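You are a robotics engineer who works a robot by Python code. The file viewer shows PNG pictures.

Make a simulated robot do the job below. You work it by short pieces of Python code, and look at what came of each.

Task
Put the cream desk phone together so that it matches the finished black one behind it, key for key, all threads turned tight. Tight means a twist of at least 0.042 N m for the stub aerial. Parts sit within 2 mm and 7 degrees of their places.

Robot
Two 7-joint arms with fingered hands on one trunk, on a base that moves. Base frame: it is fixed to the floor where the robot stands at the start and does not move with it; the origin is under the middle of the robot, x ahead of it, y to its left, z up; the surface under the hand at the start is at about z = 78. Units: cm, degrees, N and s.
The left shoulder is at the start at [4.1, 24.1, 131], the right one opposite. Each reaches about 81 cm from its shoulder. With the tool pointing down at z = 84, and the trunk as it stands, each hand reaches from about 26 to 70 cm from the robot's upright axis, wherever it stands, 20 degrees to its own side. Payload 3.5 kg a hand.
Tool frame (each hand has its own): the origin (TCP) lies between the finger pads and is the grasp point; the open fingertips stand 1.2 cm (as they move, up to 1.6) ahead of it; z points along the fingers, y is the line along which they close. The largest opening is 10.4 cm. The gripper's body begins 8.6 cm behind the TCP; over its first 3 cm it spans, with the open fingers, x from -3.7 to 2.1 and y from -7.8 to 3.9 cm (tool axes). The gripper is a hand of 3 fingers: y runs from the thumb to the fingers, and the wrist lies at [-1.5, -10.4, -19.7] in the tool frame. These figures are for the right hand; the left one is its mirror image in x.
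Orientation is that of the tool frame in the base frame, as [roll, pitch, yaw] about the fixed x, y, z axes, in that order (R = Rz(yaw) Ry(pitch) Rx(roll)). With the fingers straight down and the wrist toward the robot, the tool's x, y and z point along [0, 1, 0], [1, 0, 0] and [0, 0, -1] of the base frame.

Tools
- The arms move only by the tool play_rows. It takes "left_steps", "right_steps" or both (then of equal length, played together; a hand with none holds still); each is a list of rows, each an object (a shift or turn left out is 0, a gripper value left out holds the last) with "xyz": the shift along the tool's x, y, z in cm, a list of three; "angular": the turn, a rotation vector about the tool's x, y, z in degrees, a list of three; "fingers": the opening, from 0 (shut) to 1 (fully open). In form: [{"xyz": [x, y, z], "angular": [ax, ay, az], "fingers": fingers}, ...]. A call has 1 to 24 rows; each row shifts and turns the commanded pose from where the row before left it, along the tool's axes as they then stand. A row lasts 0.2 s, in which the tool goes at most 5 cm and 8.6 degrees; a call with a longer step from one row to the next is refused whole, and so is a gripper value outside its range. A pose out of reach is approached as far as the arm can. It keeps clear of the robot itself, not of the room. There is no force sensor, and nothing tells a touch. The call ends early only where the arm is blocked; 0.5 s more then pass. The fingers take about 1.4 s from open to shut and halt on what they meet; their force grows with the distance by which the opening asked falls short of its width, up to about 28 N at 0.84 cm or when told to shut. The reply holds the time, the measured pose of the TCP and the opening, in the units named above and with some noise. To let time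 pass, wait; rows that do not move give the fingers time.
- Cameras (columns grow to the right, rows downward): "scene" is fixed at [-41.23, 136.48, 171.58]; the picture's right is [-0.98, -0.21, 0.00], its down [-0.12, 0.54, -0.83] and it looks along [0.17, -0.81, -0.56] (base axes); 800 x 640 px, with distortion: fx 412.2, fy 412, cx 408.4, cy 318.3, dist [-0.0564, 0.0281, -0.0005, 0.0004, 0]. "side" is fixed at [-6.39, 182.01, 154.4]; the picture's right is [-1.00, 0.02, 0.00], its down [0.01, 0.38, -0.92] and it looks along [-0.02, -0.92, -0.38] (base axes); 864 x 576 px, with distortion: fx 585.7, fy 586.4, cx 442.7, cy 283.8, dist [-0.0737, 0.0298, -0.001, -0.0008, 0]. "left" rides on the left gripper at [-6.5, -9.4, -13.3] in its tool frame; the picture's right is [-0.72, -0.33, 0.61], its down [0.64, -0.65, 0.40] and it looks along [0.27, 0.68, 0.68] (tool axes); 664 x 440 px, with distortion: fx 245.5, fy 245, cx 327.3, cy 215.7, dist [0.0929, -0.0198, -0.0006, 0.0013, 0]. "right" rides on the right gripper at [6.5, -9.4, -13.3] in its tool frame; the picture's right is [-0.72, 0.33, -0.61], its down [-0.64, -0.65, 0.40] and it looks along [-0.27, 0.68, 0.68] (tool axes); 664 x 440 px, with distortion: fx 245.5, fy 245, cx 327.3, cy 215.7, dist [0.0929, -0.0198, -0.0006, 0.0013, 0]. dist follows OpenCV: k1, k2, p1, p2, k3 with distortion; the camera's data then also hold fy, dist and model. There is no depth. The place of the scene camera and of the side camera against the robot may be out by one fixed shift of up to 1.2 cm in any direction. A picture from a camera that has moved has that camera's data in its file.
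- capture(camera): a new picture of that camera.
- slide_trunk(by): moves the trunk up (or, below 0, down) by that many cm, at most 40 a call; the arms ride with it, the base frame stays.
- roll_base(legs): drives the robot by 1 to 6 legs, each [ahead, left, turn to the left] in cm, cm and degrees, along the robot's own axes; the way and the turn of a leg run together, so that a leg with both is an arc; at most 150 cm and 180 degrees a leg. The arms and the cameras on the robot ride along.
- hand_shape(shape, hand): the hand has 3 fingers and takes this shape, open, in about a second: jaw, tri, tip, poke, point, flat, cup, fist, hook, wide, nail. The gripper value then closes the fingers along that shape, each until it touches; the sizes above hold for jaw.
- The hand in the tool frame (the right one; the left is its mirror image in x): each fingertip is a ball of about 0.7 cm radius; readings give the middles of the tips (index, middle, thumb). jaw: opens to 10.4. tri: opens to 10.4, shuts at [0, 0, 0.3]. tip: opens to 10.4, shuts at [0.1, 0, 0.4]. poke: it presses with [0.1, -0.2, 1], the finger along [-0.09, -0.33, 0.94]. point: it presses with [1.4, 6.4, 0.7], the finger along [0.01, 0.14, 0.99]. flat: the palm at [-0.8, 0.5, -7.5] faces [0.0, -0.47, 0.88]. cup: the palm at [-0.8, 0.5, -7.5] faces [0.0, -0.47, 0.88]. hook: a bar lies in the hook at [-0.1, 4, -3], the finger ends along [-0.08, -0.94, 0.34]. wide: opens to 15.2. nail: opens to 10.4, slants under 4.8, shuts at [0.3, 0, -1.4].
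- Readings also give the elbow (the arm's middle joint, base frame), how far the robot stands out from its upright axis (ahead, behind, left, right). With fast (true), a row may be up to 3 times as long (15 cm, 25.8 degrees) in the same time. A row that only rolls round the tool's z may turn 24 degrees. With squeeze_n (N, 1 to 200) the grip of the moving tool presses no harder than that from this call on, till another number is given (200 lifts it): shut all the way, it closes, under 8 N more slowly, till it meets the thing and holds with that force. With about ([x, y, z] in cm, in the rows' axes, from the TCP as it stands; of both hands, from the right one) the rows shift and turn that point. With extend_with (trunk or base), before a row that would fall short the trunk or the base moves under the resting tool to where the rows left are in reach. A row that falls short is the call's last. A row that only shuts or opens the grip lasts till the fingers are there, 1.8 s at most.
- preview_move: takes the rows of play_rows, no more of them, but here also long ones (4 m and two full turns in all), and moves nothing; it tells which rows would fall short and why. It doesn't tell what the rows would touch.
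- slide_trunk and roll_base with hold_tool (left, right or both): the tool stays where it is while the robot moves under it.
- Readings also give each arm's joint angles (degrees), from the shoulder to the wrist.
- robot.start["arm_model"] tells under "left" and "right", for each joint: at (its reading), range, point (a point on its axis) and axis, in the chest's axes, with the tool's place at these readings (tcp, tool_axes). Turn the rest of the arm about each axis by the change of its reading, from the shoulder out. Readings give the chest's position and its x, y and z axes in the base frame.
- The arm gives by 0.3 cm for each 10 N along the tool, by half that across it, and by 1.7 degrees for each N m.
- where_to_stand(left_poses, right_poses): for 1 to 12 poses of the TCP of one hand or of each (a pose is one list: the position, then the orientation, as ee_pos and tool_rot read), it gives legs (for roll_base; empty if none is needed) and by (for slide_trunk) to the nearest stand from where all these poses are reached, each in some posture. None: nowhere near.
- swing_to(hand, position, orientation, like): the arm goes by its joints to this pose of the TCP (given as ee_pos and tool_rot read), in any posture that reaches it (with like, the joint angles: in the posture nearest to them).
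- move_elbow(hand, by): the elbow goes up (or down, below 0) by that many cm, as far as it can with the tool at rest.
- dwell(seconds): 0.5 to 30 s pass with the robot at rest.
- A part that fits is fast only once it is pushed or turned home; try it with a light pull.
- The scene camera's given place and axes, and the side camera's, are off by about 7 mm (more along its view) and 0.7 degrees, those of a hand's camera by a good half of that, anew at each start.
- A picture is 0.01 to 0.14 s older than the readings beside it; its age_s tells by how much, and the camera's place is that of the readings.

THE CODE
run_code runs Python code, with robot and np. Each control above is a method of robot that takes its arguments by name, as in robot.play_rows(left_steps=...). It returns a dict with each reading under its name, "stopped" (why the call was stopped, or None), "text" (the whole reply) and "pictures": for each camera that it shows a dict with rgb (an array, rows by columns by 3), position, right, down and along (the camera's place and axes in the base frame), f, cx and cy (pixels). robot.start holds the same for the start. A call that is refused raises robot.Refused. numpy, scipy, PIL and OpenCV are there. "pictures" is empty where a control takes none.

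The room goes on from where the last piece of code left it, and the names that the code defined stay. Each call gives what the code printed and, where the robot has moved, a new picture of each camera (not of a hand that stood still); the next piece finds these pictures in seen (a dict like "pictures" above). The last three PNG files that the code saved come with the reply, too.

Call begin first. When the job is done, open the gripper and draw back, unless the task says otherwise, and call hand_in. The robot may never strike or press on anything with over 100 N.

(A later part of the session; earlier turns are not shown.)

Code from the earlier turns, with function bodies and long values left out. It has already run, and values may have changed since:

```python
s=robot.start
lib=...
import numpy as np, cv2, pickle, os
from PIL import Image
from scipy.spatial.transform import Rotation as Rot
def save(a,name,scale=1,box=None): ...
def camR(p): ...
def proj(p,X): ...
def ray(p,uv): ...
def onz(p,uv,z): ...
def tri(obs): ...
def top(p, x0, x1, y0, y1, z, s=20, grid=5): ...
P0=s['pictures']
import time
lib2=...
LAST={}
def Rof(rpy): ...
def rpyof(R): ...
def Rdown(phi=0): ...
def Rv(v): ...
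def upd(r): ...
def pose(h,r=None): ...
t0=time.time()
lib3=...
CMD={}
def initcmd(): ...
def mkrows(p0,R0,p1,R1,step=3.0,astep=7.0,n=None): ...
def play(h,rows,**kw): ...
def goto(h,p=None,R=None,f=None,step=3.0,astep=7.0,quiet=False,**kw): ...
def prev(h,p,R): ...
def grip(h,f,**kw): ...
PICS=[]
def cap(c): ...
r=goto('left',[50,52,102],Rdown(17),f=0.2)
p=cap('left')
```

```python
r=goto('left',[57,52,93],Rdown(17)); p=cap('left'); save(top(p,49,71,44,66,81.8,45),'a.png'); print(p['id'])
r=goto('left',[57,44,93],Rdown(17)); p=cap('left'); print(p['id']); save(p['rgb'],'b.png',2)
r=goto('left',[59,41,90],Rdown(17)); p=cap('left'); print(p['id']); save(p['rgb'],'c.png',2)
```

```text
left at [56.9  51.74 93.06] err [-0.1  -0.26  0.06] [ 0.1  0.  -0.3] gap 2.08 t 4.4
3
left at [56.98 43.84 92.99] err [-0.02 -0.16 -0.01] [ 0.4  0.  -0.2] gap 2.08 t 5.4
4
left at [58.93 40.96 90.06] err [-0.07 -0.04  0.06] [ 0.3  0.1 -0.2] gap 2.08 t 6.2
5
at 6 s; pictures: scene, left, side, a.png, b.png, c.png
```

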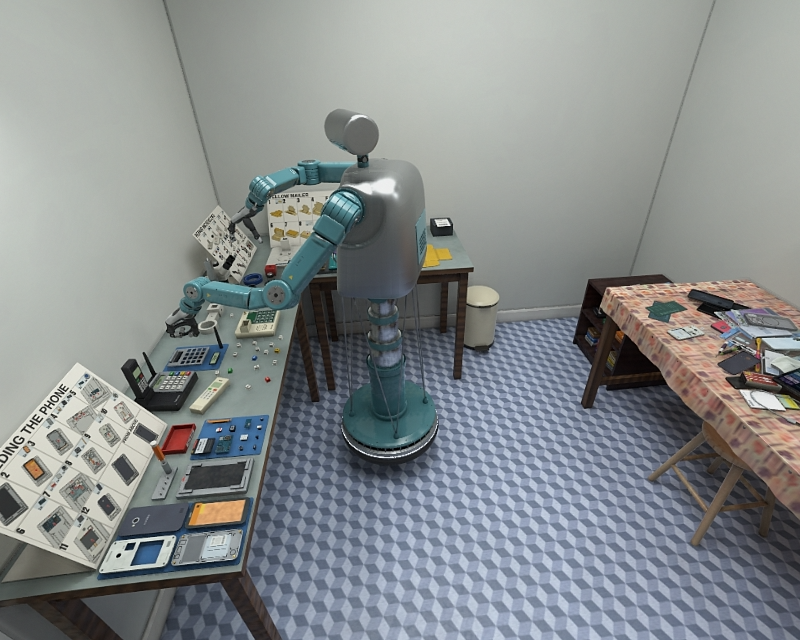

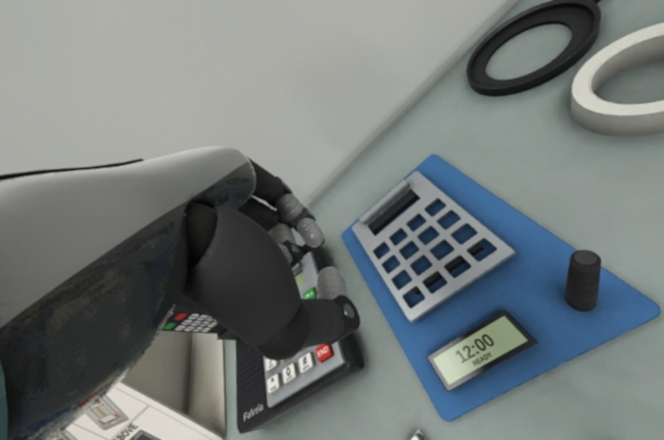

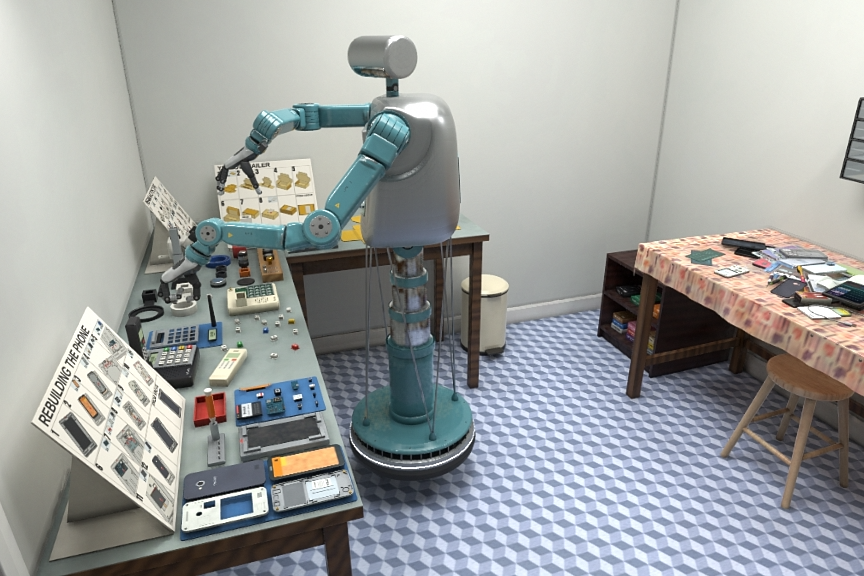

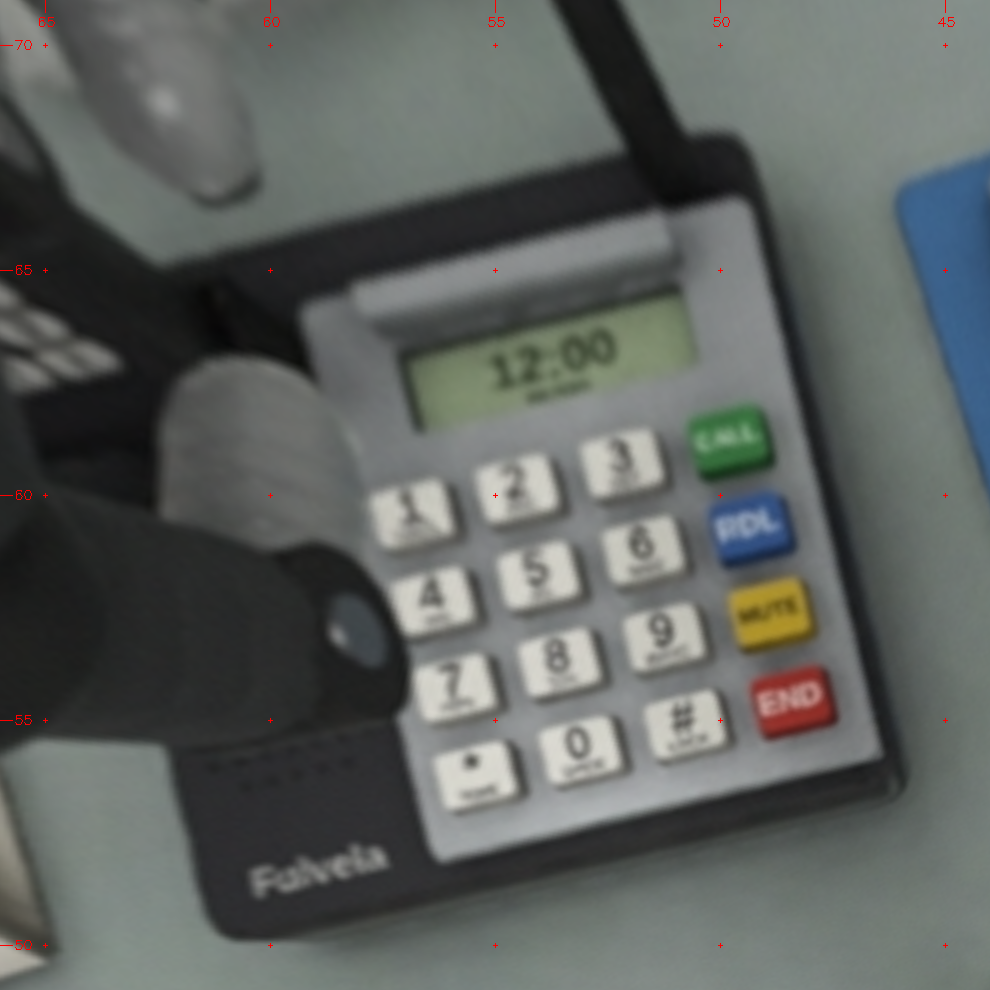

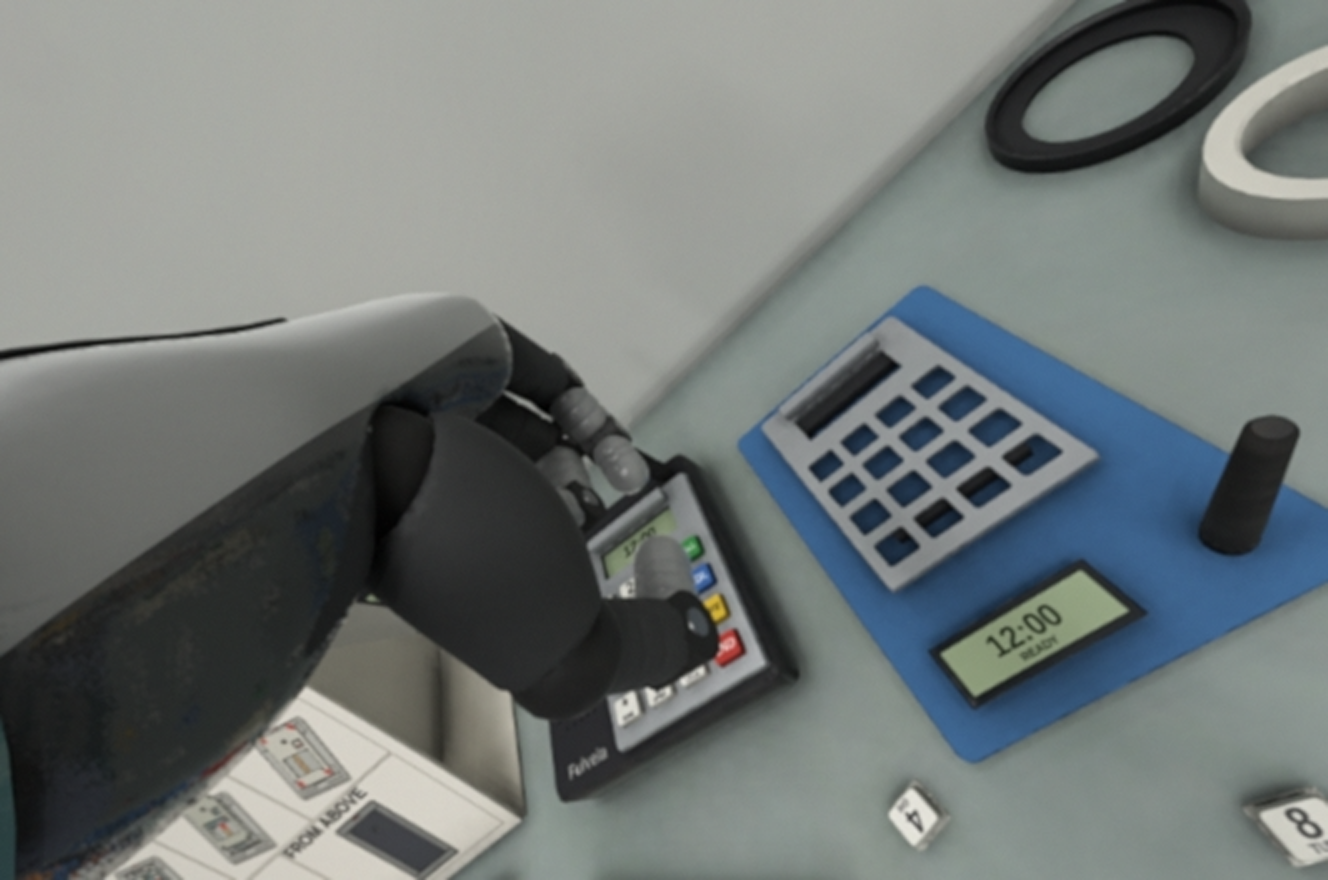

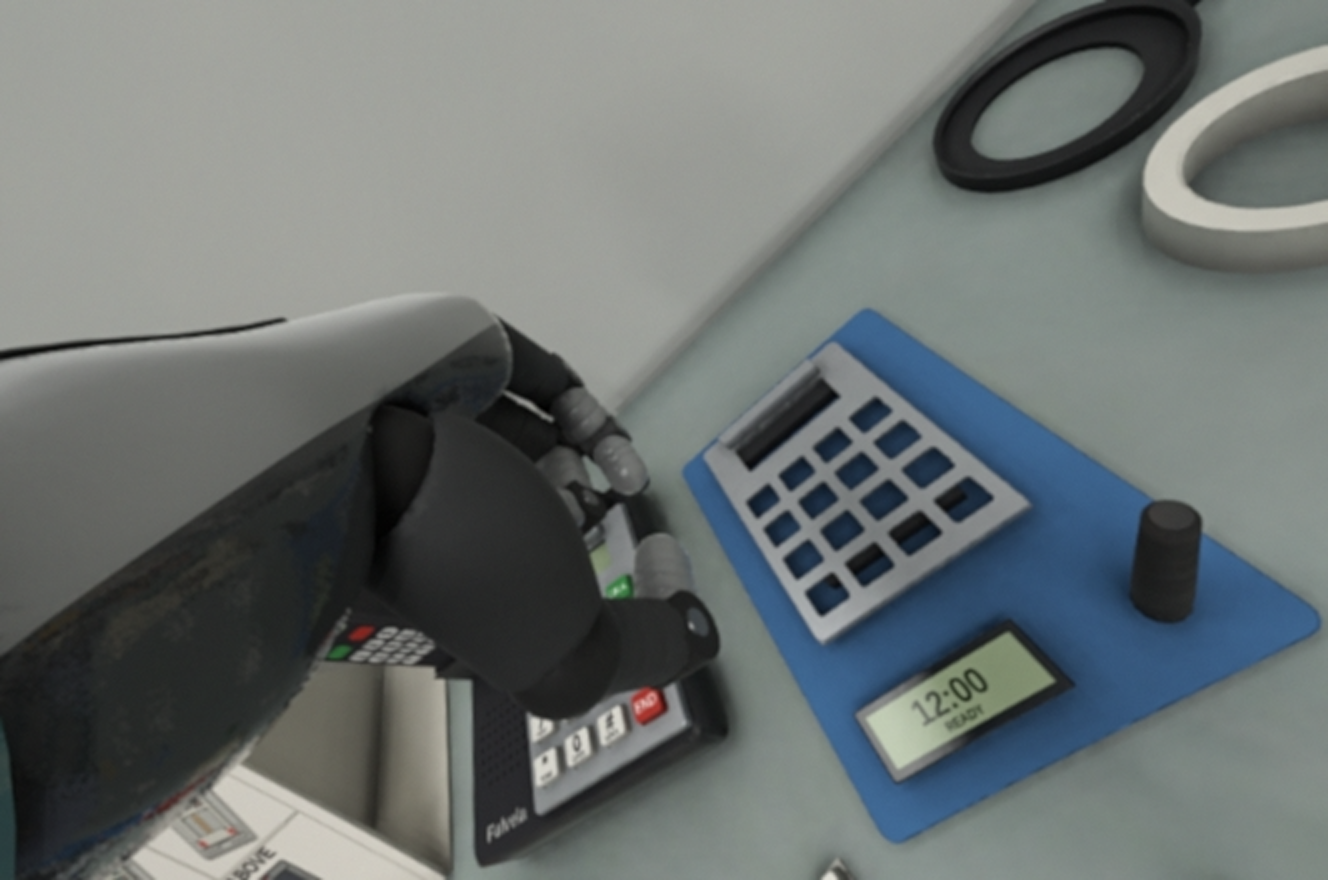

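```python
r=goto('left',[52,46,95],Rdown(17))
r=goto('left',[42,50,89],Rdown(17)); p1=cap('left')
r=goto('left',[42,39,89],Rdown(17)); p2=cap('left')
r=goto('left',[43,30,89],Rdown(17)); p3=cap('left')
print(p1['id'],p2['id'],p3['id'])
save(top(p1,25,53,30,54,78.8,40),'a.png')
save(top(p2,25,53,16,42,78.8,40),'b.png')
save(p3['rgb'],'c.png',2)
```

```text
left at [51.81 45.86 95.02] err [-0.19 -0.14  0.02] [ 0.3 -0.1 -0.2] gap 2.08 t 7.4
left at [41.96 49.72 89.03] err [-0.04 -0.28  0.03] [ 0.3 -0.  -0.2] gap 2.08 t 9.1
left at [42.08 38.76 89.04] err [ 0.08 -0.24  0.04] [ 0.3 -0.  -0.2] gap 2.08 t 10.3
left at [42.93 29.92 89.07] err [-0.07 -0.08  0.07] [ 0.3 -0.  -0.2] gap 2.08 t 11.6
6 7 8
at 12 s; pictures: scene, left, side, a.png, b.png, c.png
```

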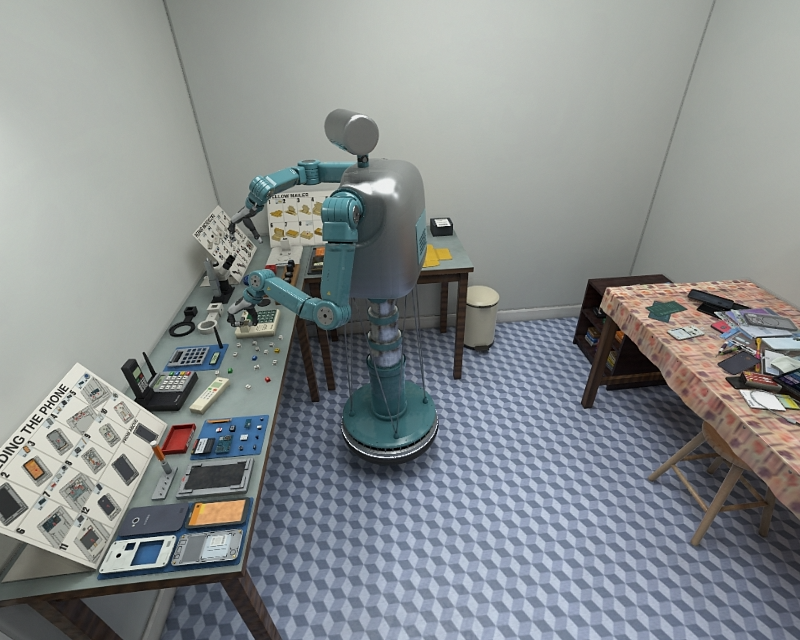

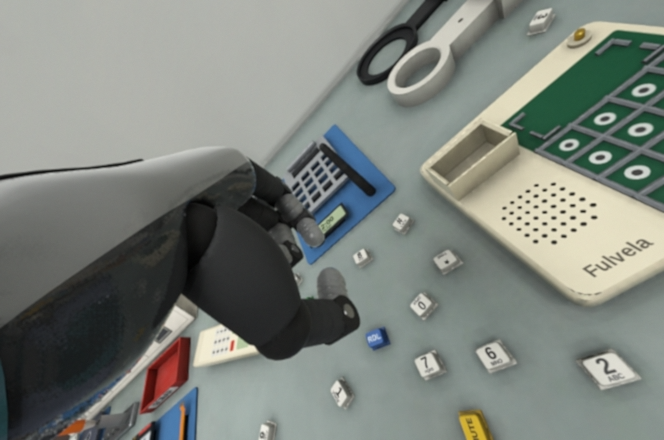

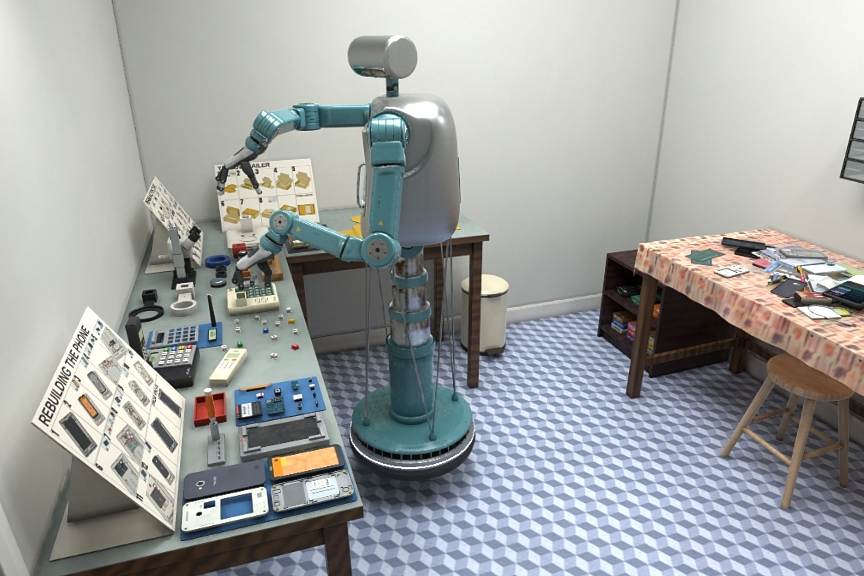

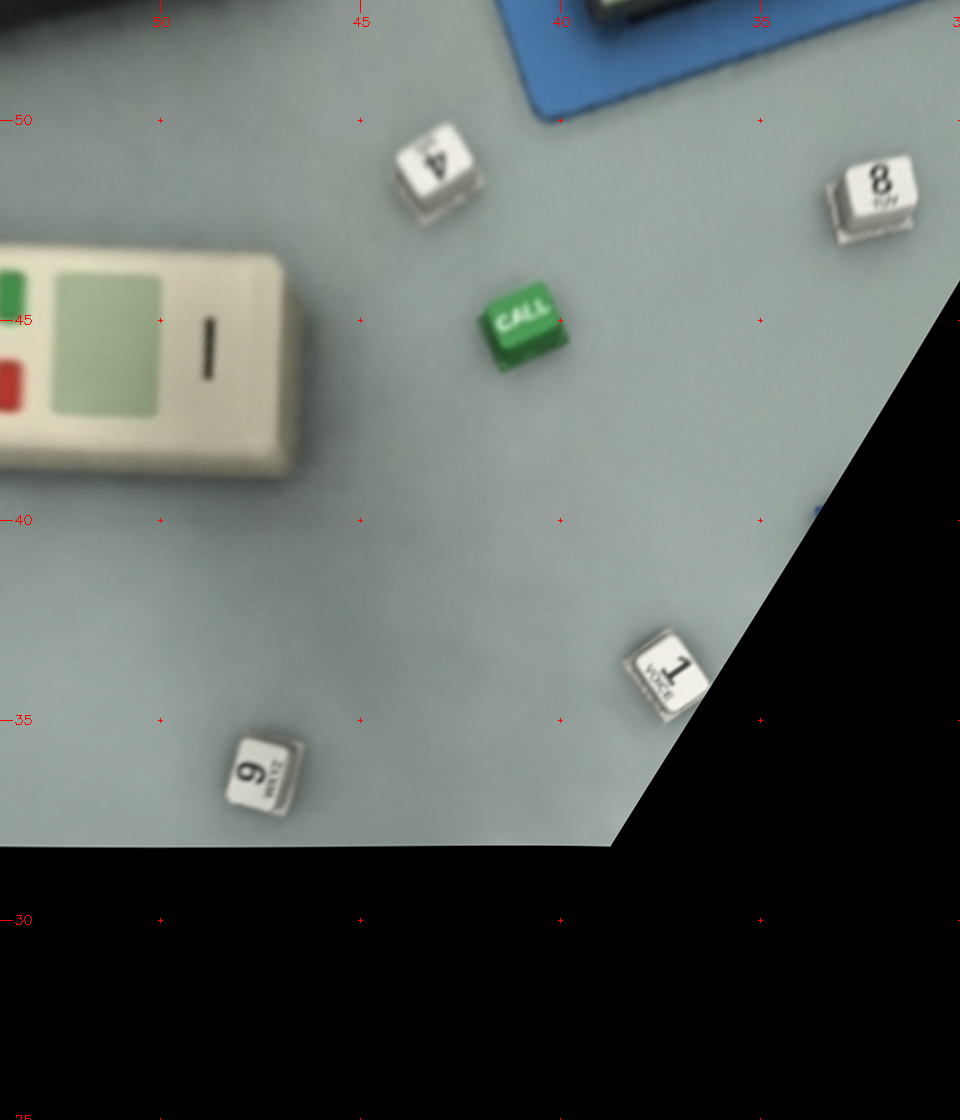

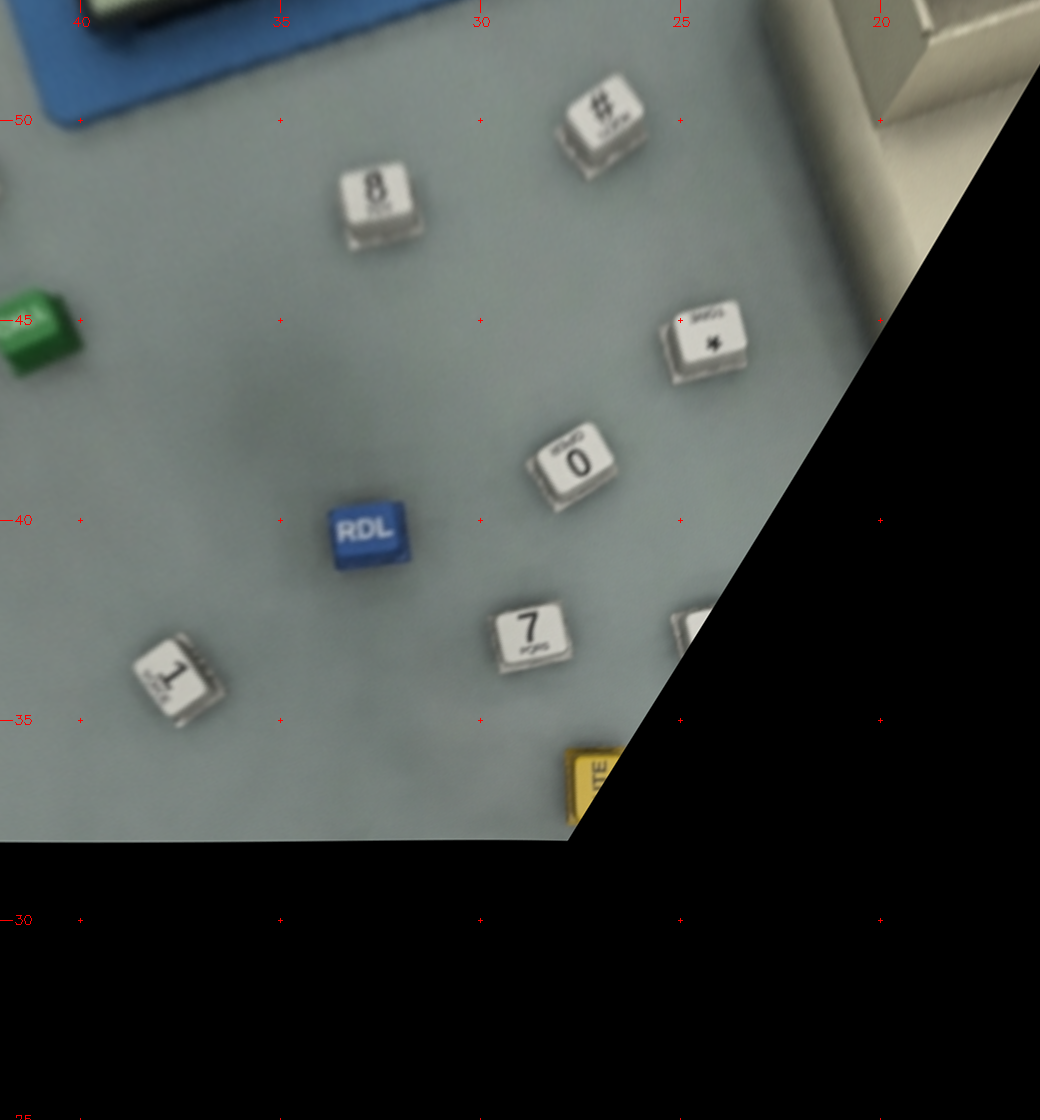

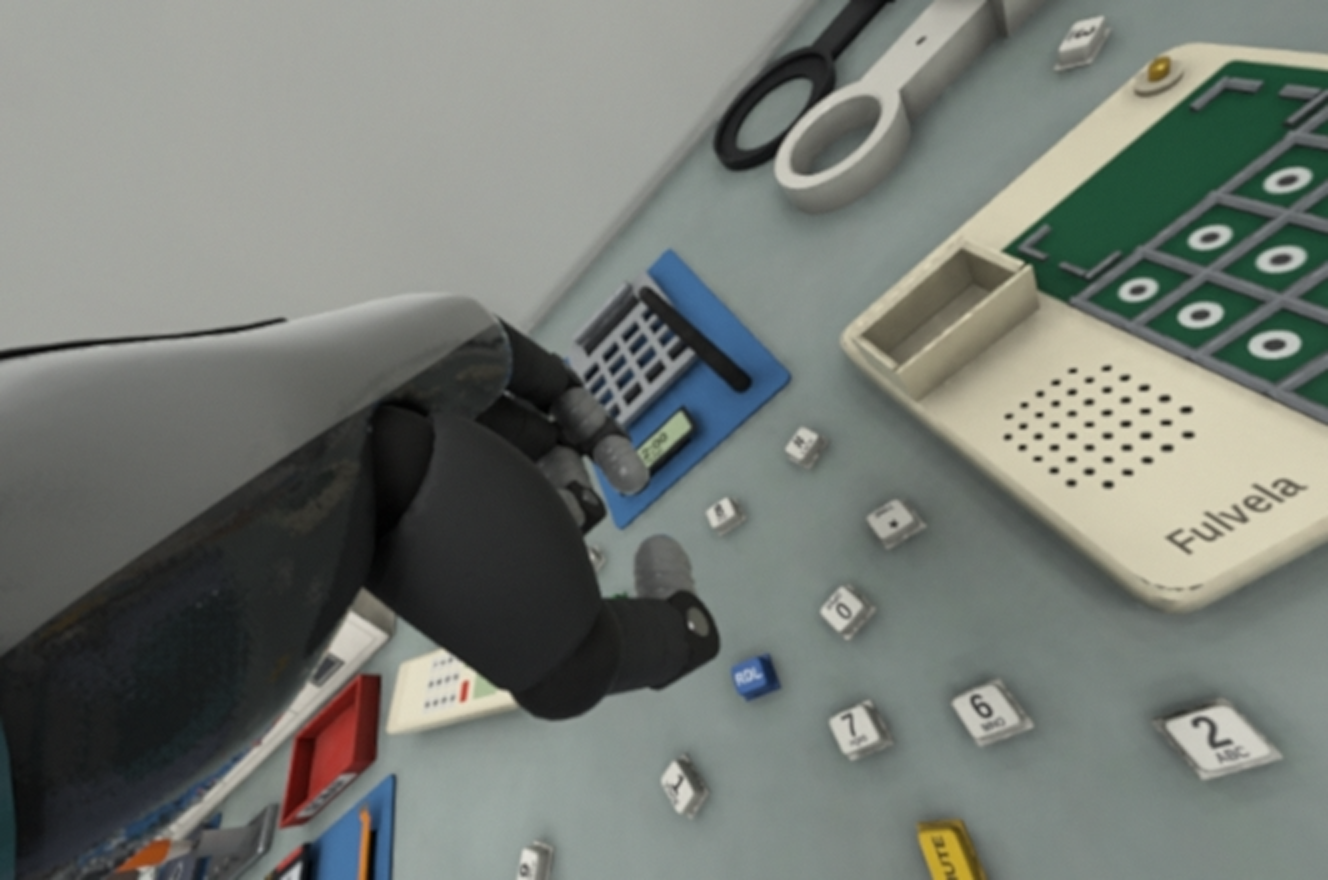

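```python
r=goto('left',[40,42,96],Rdown(17))
r=upd(robot.hand_shape(shape='nail',hand='right'))
RV=[]
for pos,R in [([52,4,100],Rdown(0)),([52,6,93],Rdown(17)),([48,2,92],Rdown(-15)),([53,11,92],Rdown(45)),([46,4,92],Rdown(17)),([50,8,95],Rdown(75))]:
    t=prev('right',pos,R)
    if 'every row is in reach' not in t: print(pos,t); continue
    r=goto('right',pos,R,f=0.15); r=upd(robot.dwell(seconds=0.5)); print(pose('right')[0]); RV.append(cap('right'))
print([p['id'] for p in RV])
save(np.vstack([np.hstack([RV[i]['rgb'] for i in (0,1)]),np.hstack([RV[i]['rgb'] for i in (2,3)]),np.hstack([RV[i]['rgb'] for i in (-2,-1)])]),'a.png')
```

```text
left at [40.04 41.86 96.11] err [ 0.04 -0.14  0.11] [ 0.1  0.  -0.2] gap 2.08 t 13.1
right at [51.95  3.94 99.93] err [-0.05 -0.06 -0.07] [0. 0. 0.] gap 2.77 t 15.4
[51.95  3.91 99.92]
right at [52.03  5.88 93.04] err [ 0.03 -0.12  0.04] [-0.2 -0.2  0. ] gap 1.63 t 17.0
[52.02  5.89 93.07]
right at [48.22  1.8  92.08] err [ 0.22 -0.2   0.08] [-0.1  0.  -0.2] gap 1.63 t 18.9
[48.22  1.81 92.06]
right at [53.1  10.98 91.82] err [ 0.1  -0.02 -0.18] [-0.1  0.1  0.1] gap 1.63 t 21.6
[53.09 10.96 91.83]
right at [46.13  3.92 91.99] err [ 0.13 -0.08 -0.01] [ 0.4 -0.4 -0.1] gap 1.63 t 23.3
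[46.15  3.96 91.95]
right at [50.17  8.05 94.98] err [ 0.17  0.05 -0.02] [ 0.1  0.4 -0.2] gap 1.63 t 26.0
[50.16  8.03 94.96]
[9, 10, 11, 12, 13, 14]
at 27 s; pictures: scene, right, left, side, a.png
```

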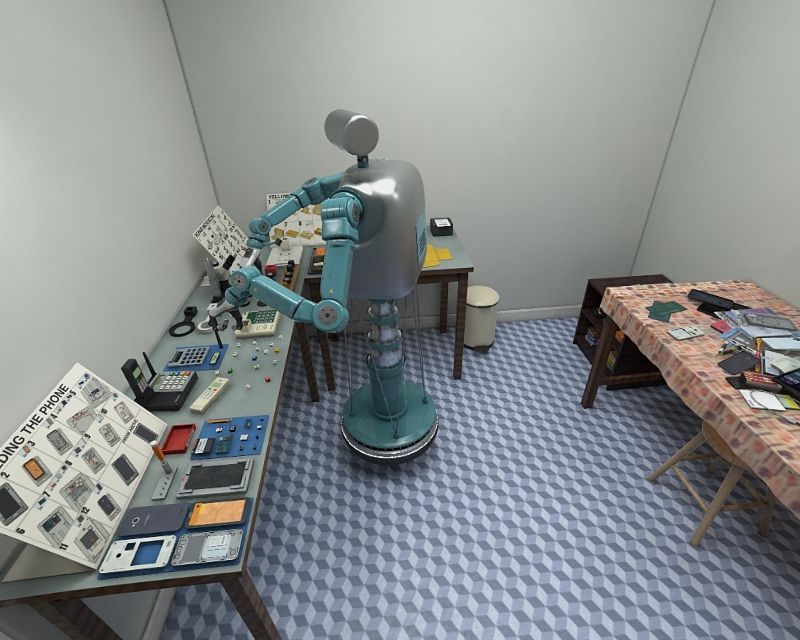

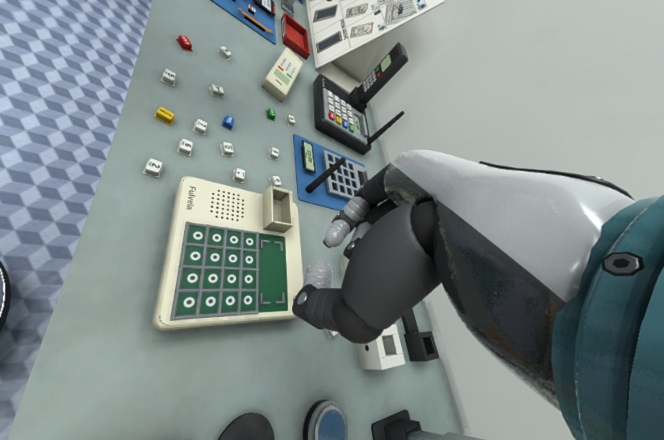

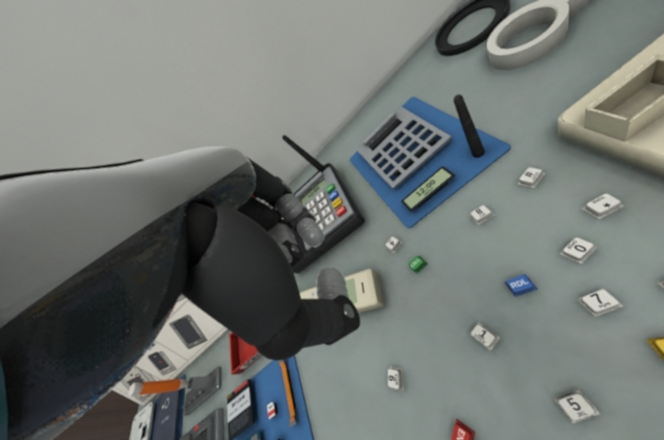

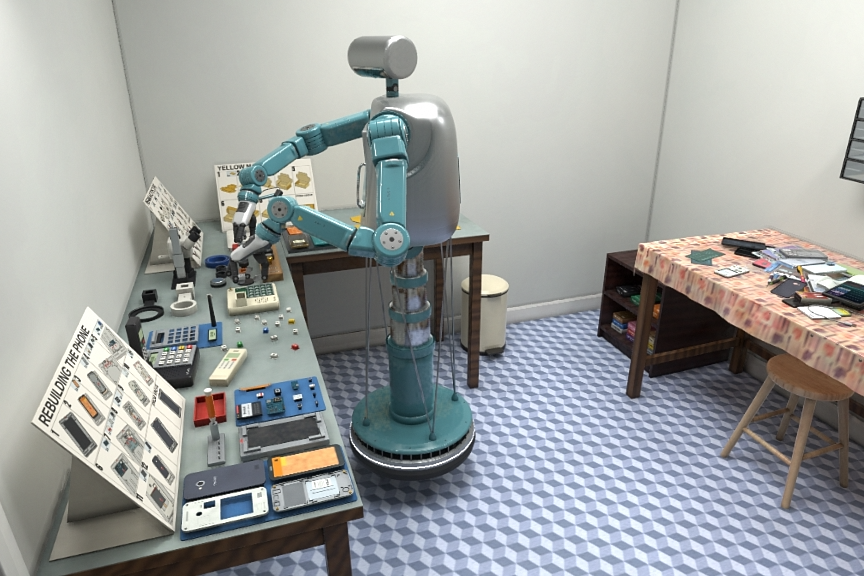

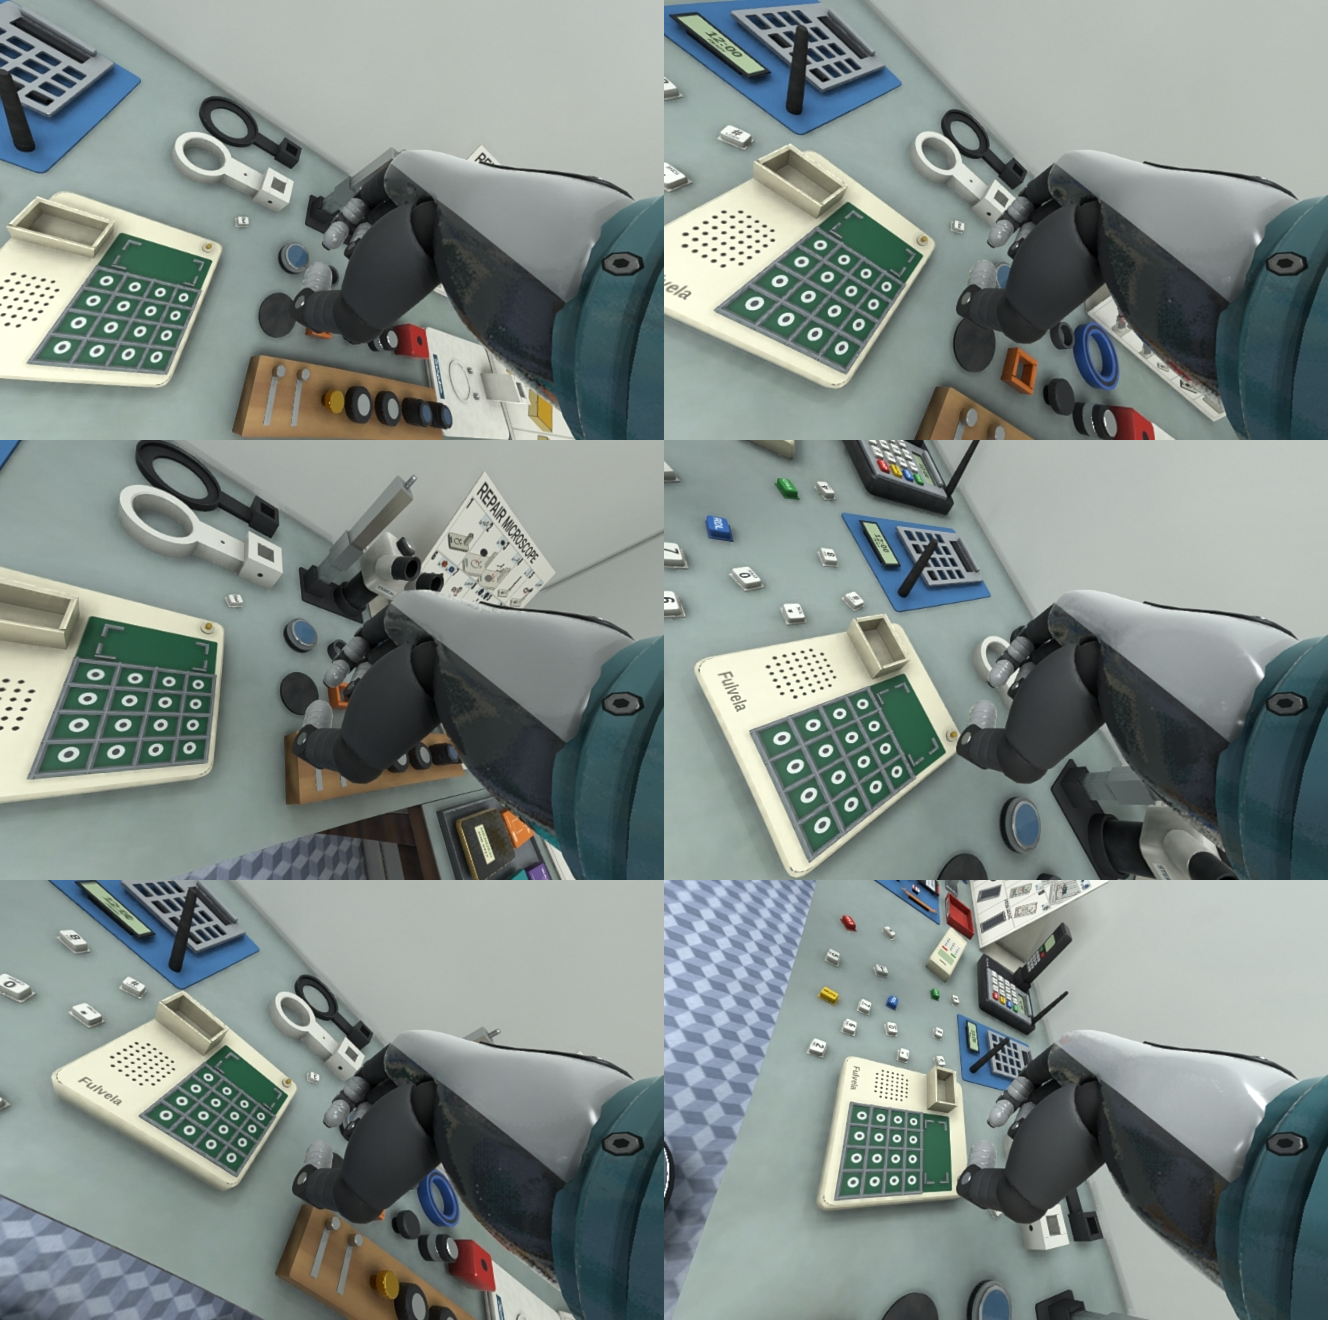

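```python
def view(h,pos,R,**kw):
    t=prev(h,pos,R)
    if 'every row is in reach' not in t: print('NO',pos,t); return None
    goto(h,pos,R,**kw); upd(robot.dwell(seconds=0.5)); return cap(h)
for pos,R in [([48,8,93],Rdown(30)@Rv([-25,0,0])),([52,7,95],Rdown(30)@Rv([20,0,0])),([50,8,95],Rdown(30)@Rv([0,25,0]))]:
    p=view('right',pos,R)
    if p: RV.append(p)
goto('right',[45,0,104],Rdown(10)); goto('right',[40,-22,108],Rdown(-10))
LV=[]
for pos,R in [([46,18,94],Rdown(17)),([50,16,91],Rdown(-15)),([51,10,92],Rdown(-45)),([49,8,93],Rdown(-75)),([48,18,92],Rdown(40)),([48,13,93],Rdown(-10)@Rv([-25,0,0])),([52,14,95],Rdown(-10)@Rv([20,0,0])),([50,13,94],Rdown(-10)@Rv([0,-25,0])),([45,12,88],Rdown(17))]:
    p=view('left',pos,R)
    if p: LV.append(p)
print([p['id'] for p in RV],[p['id'] for p in LV])
def sheet(ps,name,nc=2,sc=1):
    ims=[p['rgb'] if isinstance(p,dict) else p for p in ps]
    while len(ims)%nc: ims.append(ims[0]*0)
    save(np.vstack([np.hstack(ims[i:i+nc]) for i in range(0,len(ims),nc)]),name,sc)
sheet(RV[-3:]+LV,'a.png',3,0.8)
```

```text
right at [48.18  7.93 92.97] err [ 0.18 -0.07 -0.03] [ 0.2  0.2 -0.1] gap 1.63 t 28.6
right at [52.03  7.   95.09] err [0.03 0.   0.09] [ 0.3  0.1 -0.1] gap 1.63 t 30.9
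right at [50.03  7.96 94.97] err [ 0.03 -0.04 -0.03] [-0.  -0.   0.1] gap 1.63 t 32.9
right at [ 45.09  -0.2  103.9 ] err [ 0.09 -0.2  -0.1 ] [ 0.3 -0.5 -0.5] gap 1.63 t 34.9
right at [ 40.06 -21.94 108.02] err [0.06 0.06 0.02] [0. 0. 0.] gap 1.63 t 37.0
left at [46.01 17.87 94.01] err [ 0.01 -0.13  0.01] [ 0.2 -0.  -0.2] gap 2.08 t 39.4
left at [49.98 15.84 90.94] err [-0.02 -0.16 -0.06] [ 0.2  0.3 -0.1] gap 2.08 t 41.2
left at [50.79  9.97 92.01] err [-0.21 -0.03  0.01] [ 0.2 -0.1 -0.2] gap 2.08 t 43.1
left at [48.87  7.88 93.01] err [-0.13 -0.12  0.01] [-0.2 -0.3 -0.3] gap 2.08 t 45.0
left at [47.91 17.76 92.05] err [-0.09 -0.24  0.05] [-0.  -0.3  0.2] gap 2.08 t 49.3
left at [47.87 12.85 92.96] err [-0.13 -0.15 -0.04] [ 0.   0.  -0.2] gap 2.08 t 51.8
left at [51.87 13.92 95.  ] err [-0.13 -0.08  0.  ] [-0.2  0.2 -0.2] gap 2.1 t 54.2
left at [50.03 12.81 93.98] err [ 0.03 -0.19 -0.02] [-0.  -0.1  0. ] gap 2.1 t 56.2
left at [44.83 11.65 88.  ] err [-0.17 -0.35  0.  ] [ 0.  -0.1 -0.1] gap 2.1 t 58.4
[9, 10, 11, 12, 13, 14, 15, 16, 17] [18, 19, 20, 21, 22, 23, 24, 25, 26]
at 59 s; pictures: scene, right, left, side, a.png
```

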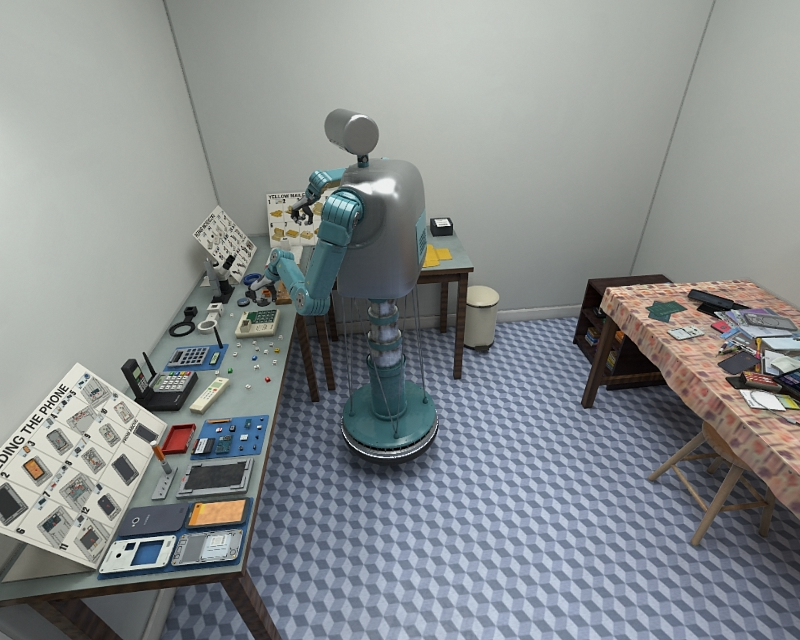

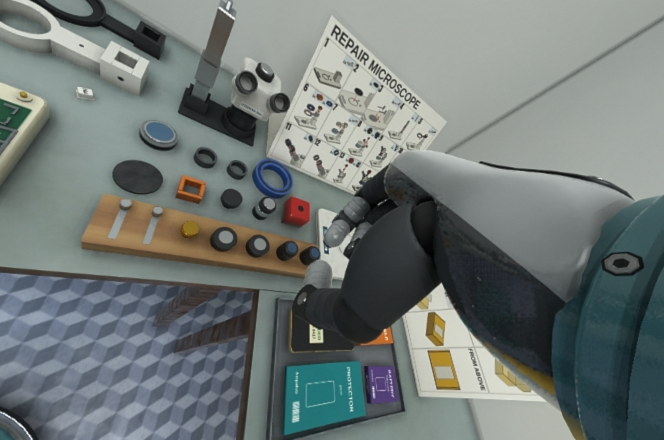

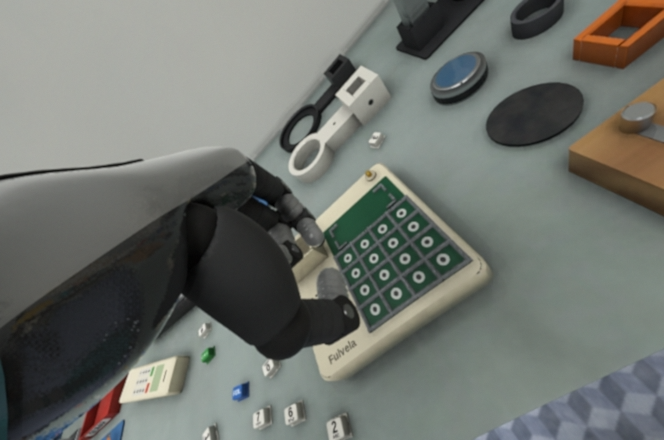

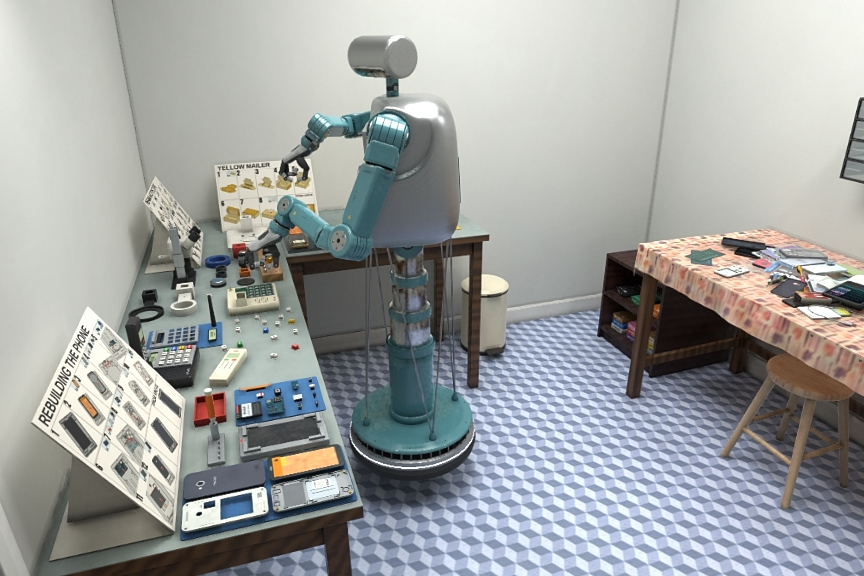

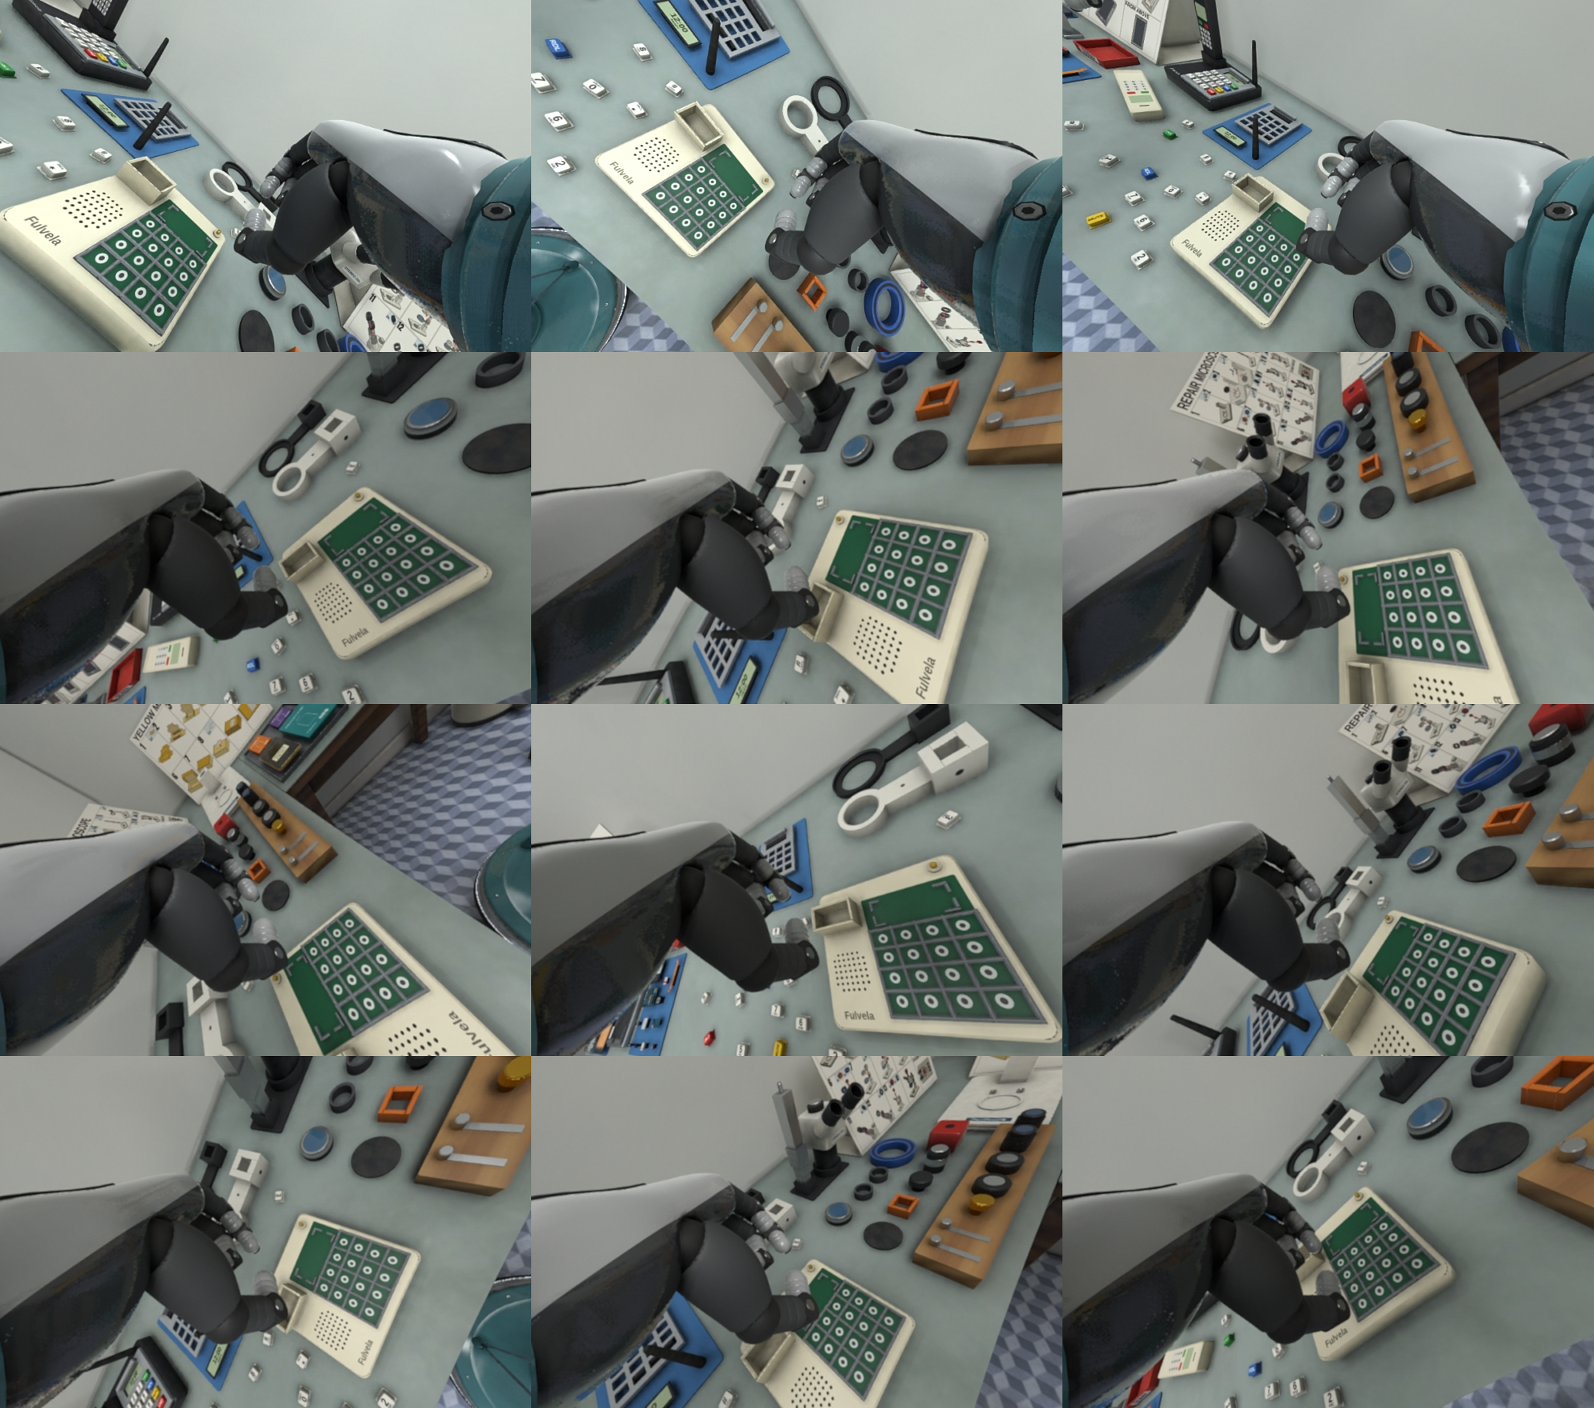

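```python
from scipy.optimize import least_squares
from scipy import ndimage as ndi
X1,_=tri([(PICS[0],(270+817/3,30+323/3)),(PICS[1],(85.5,352))]);print(X1,_)
X2,_=tri([(PICS[0],(270+770/3,30+176/3)),(PICS[1],(174,313))]);print(X2,_)
def patch(p,O,U,V,a0,a1,b0,b1,s):
    a=a0+(np.arange(int(round((a1-a0)*s)))+.5)/s; b=b1-(np.arange(int(round((b1-b0)*s)))+.5)/s
    A,B=np.meshgrid(a,b)
    uv=proj(p,O+A[...,None]*U+B[...,None]*V).astype(np.float32)
    return cv2.remap(p['rgb'],uv[...,0],uv[...,1],cv2.INTER_CUBIC),uv
ph=np.radians(17); U=np.array([np.sin(ph),-np.cos(ph),0]);V=np.array([np.cos(ph),np.sin(ph),0])
O=(X1+X2)/2
ALLV=[PICS[0],PICS[1]]+RV+LV
sheet([patch(p,O,U,V,-6,6,-5,5,25)[0] for p in ALLV],'a.png',5)
```

```text
[43.10613874 12.86013645 82.14663026] [array([-3.7,  0.6]), array([-0.1,  3.2])]
[50.23621852  8.32147958 82.43907918] [array([-2.3,  0.6]), array([0.2, 1.7])]
at 59 s; pictures: a.png
```

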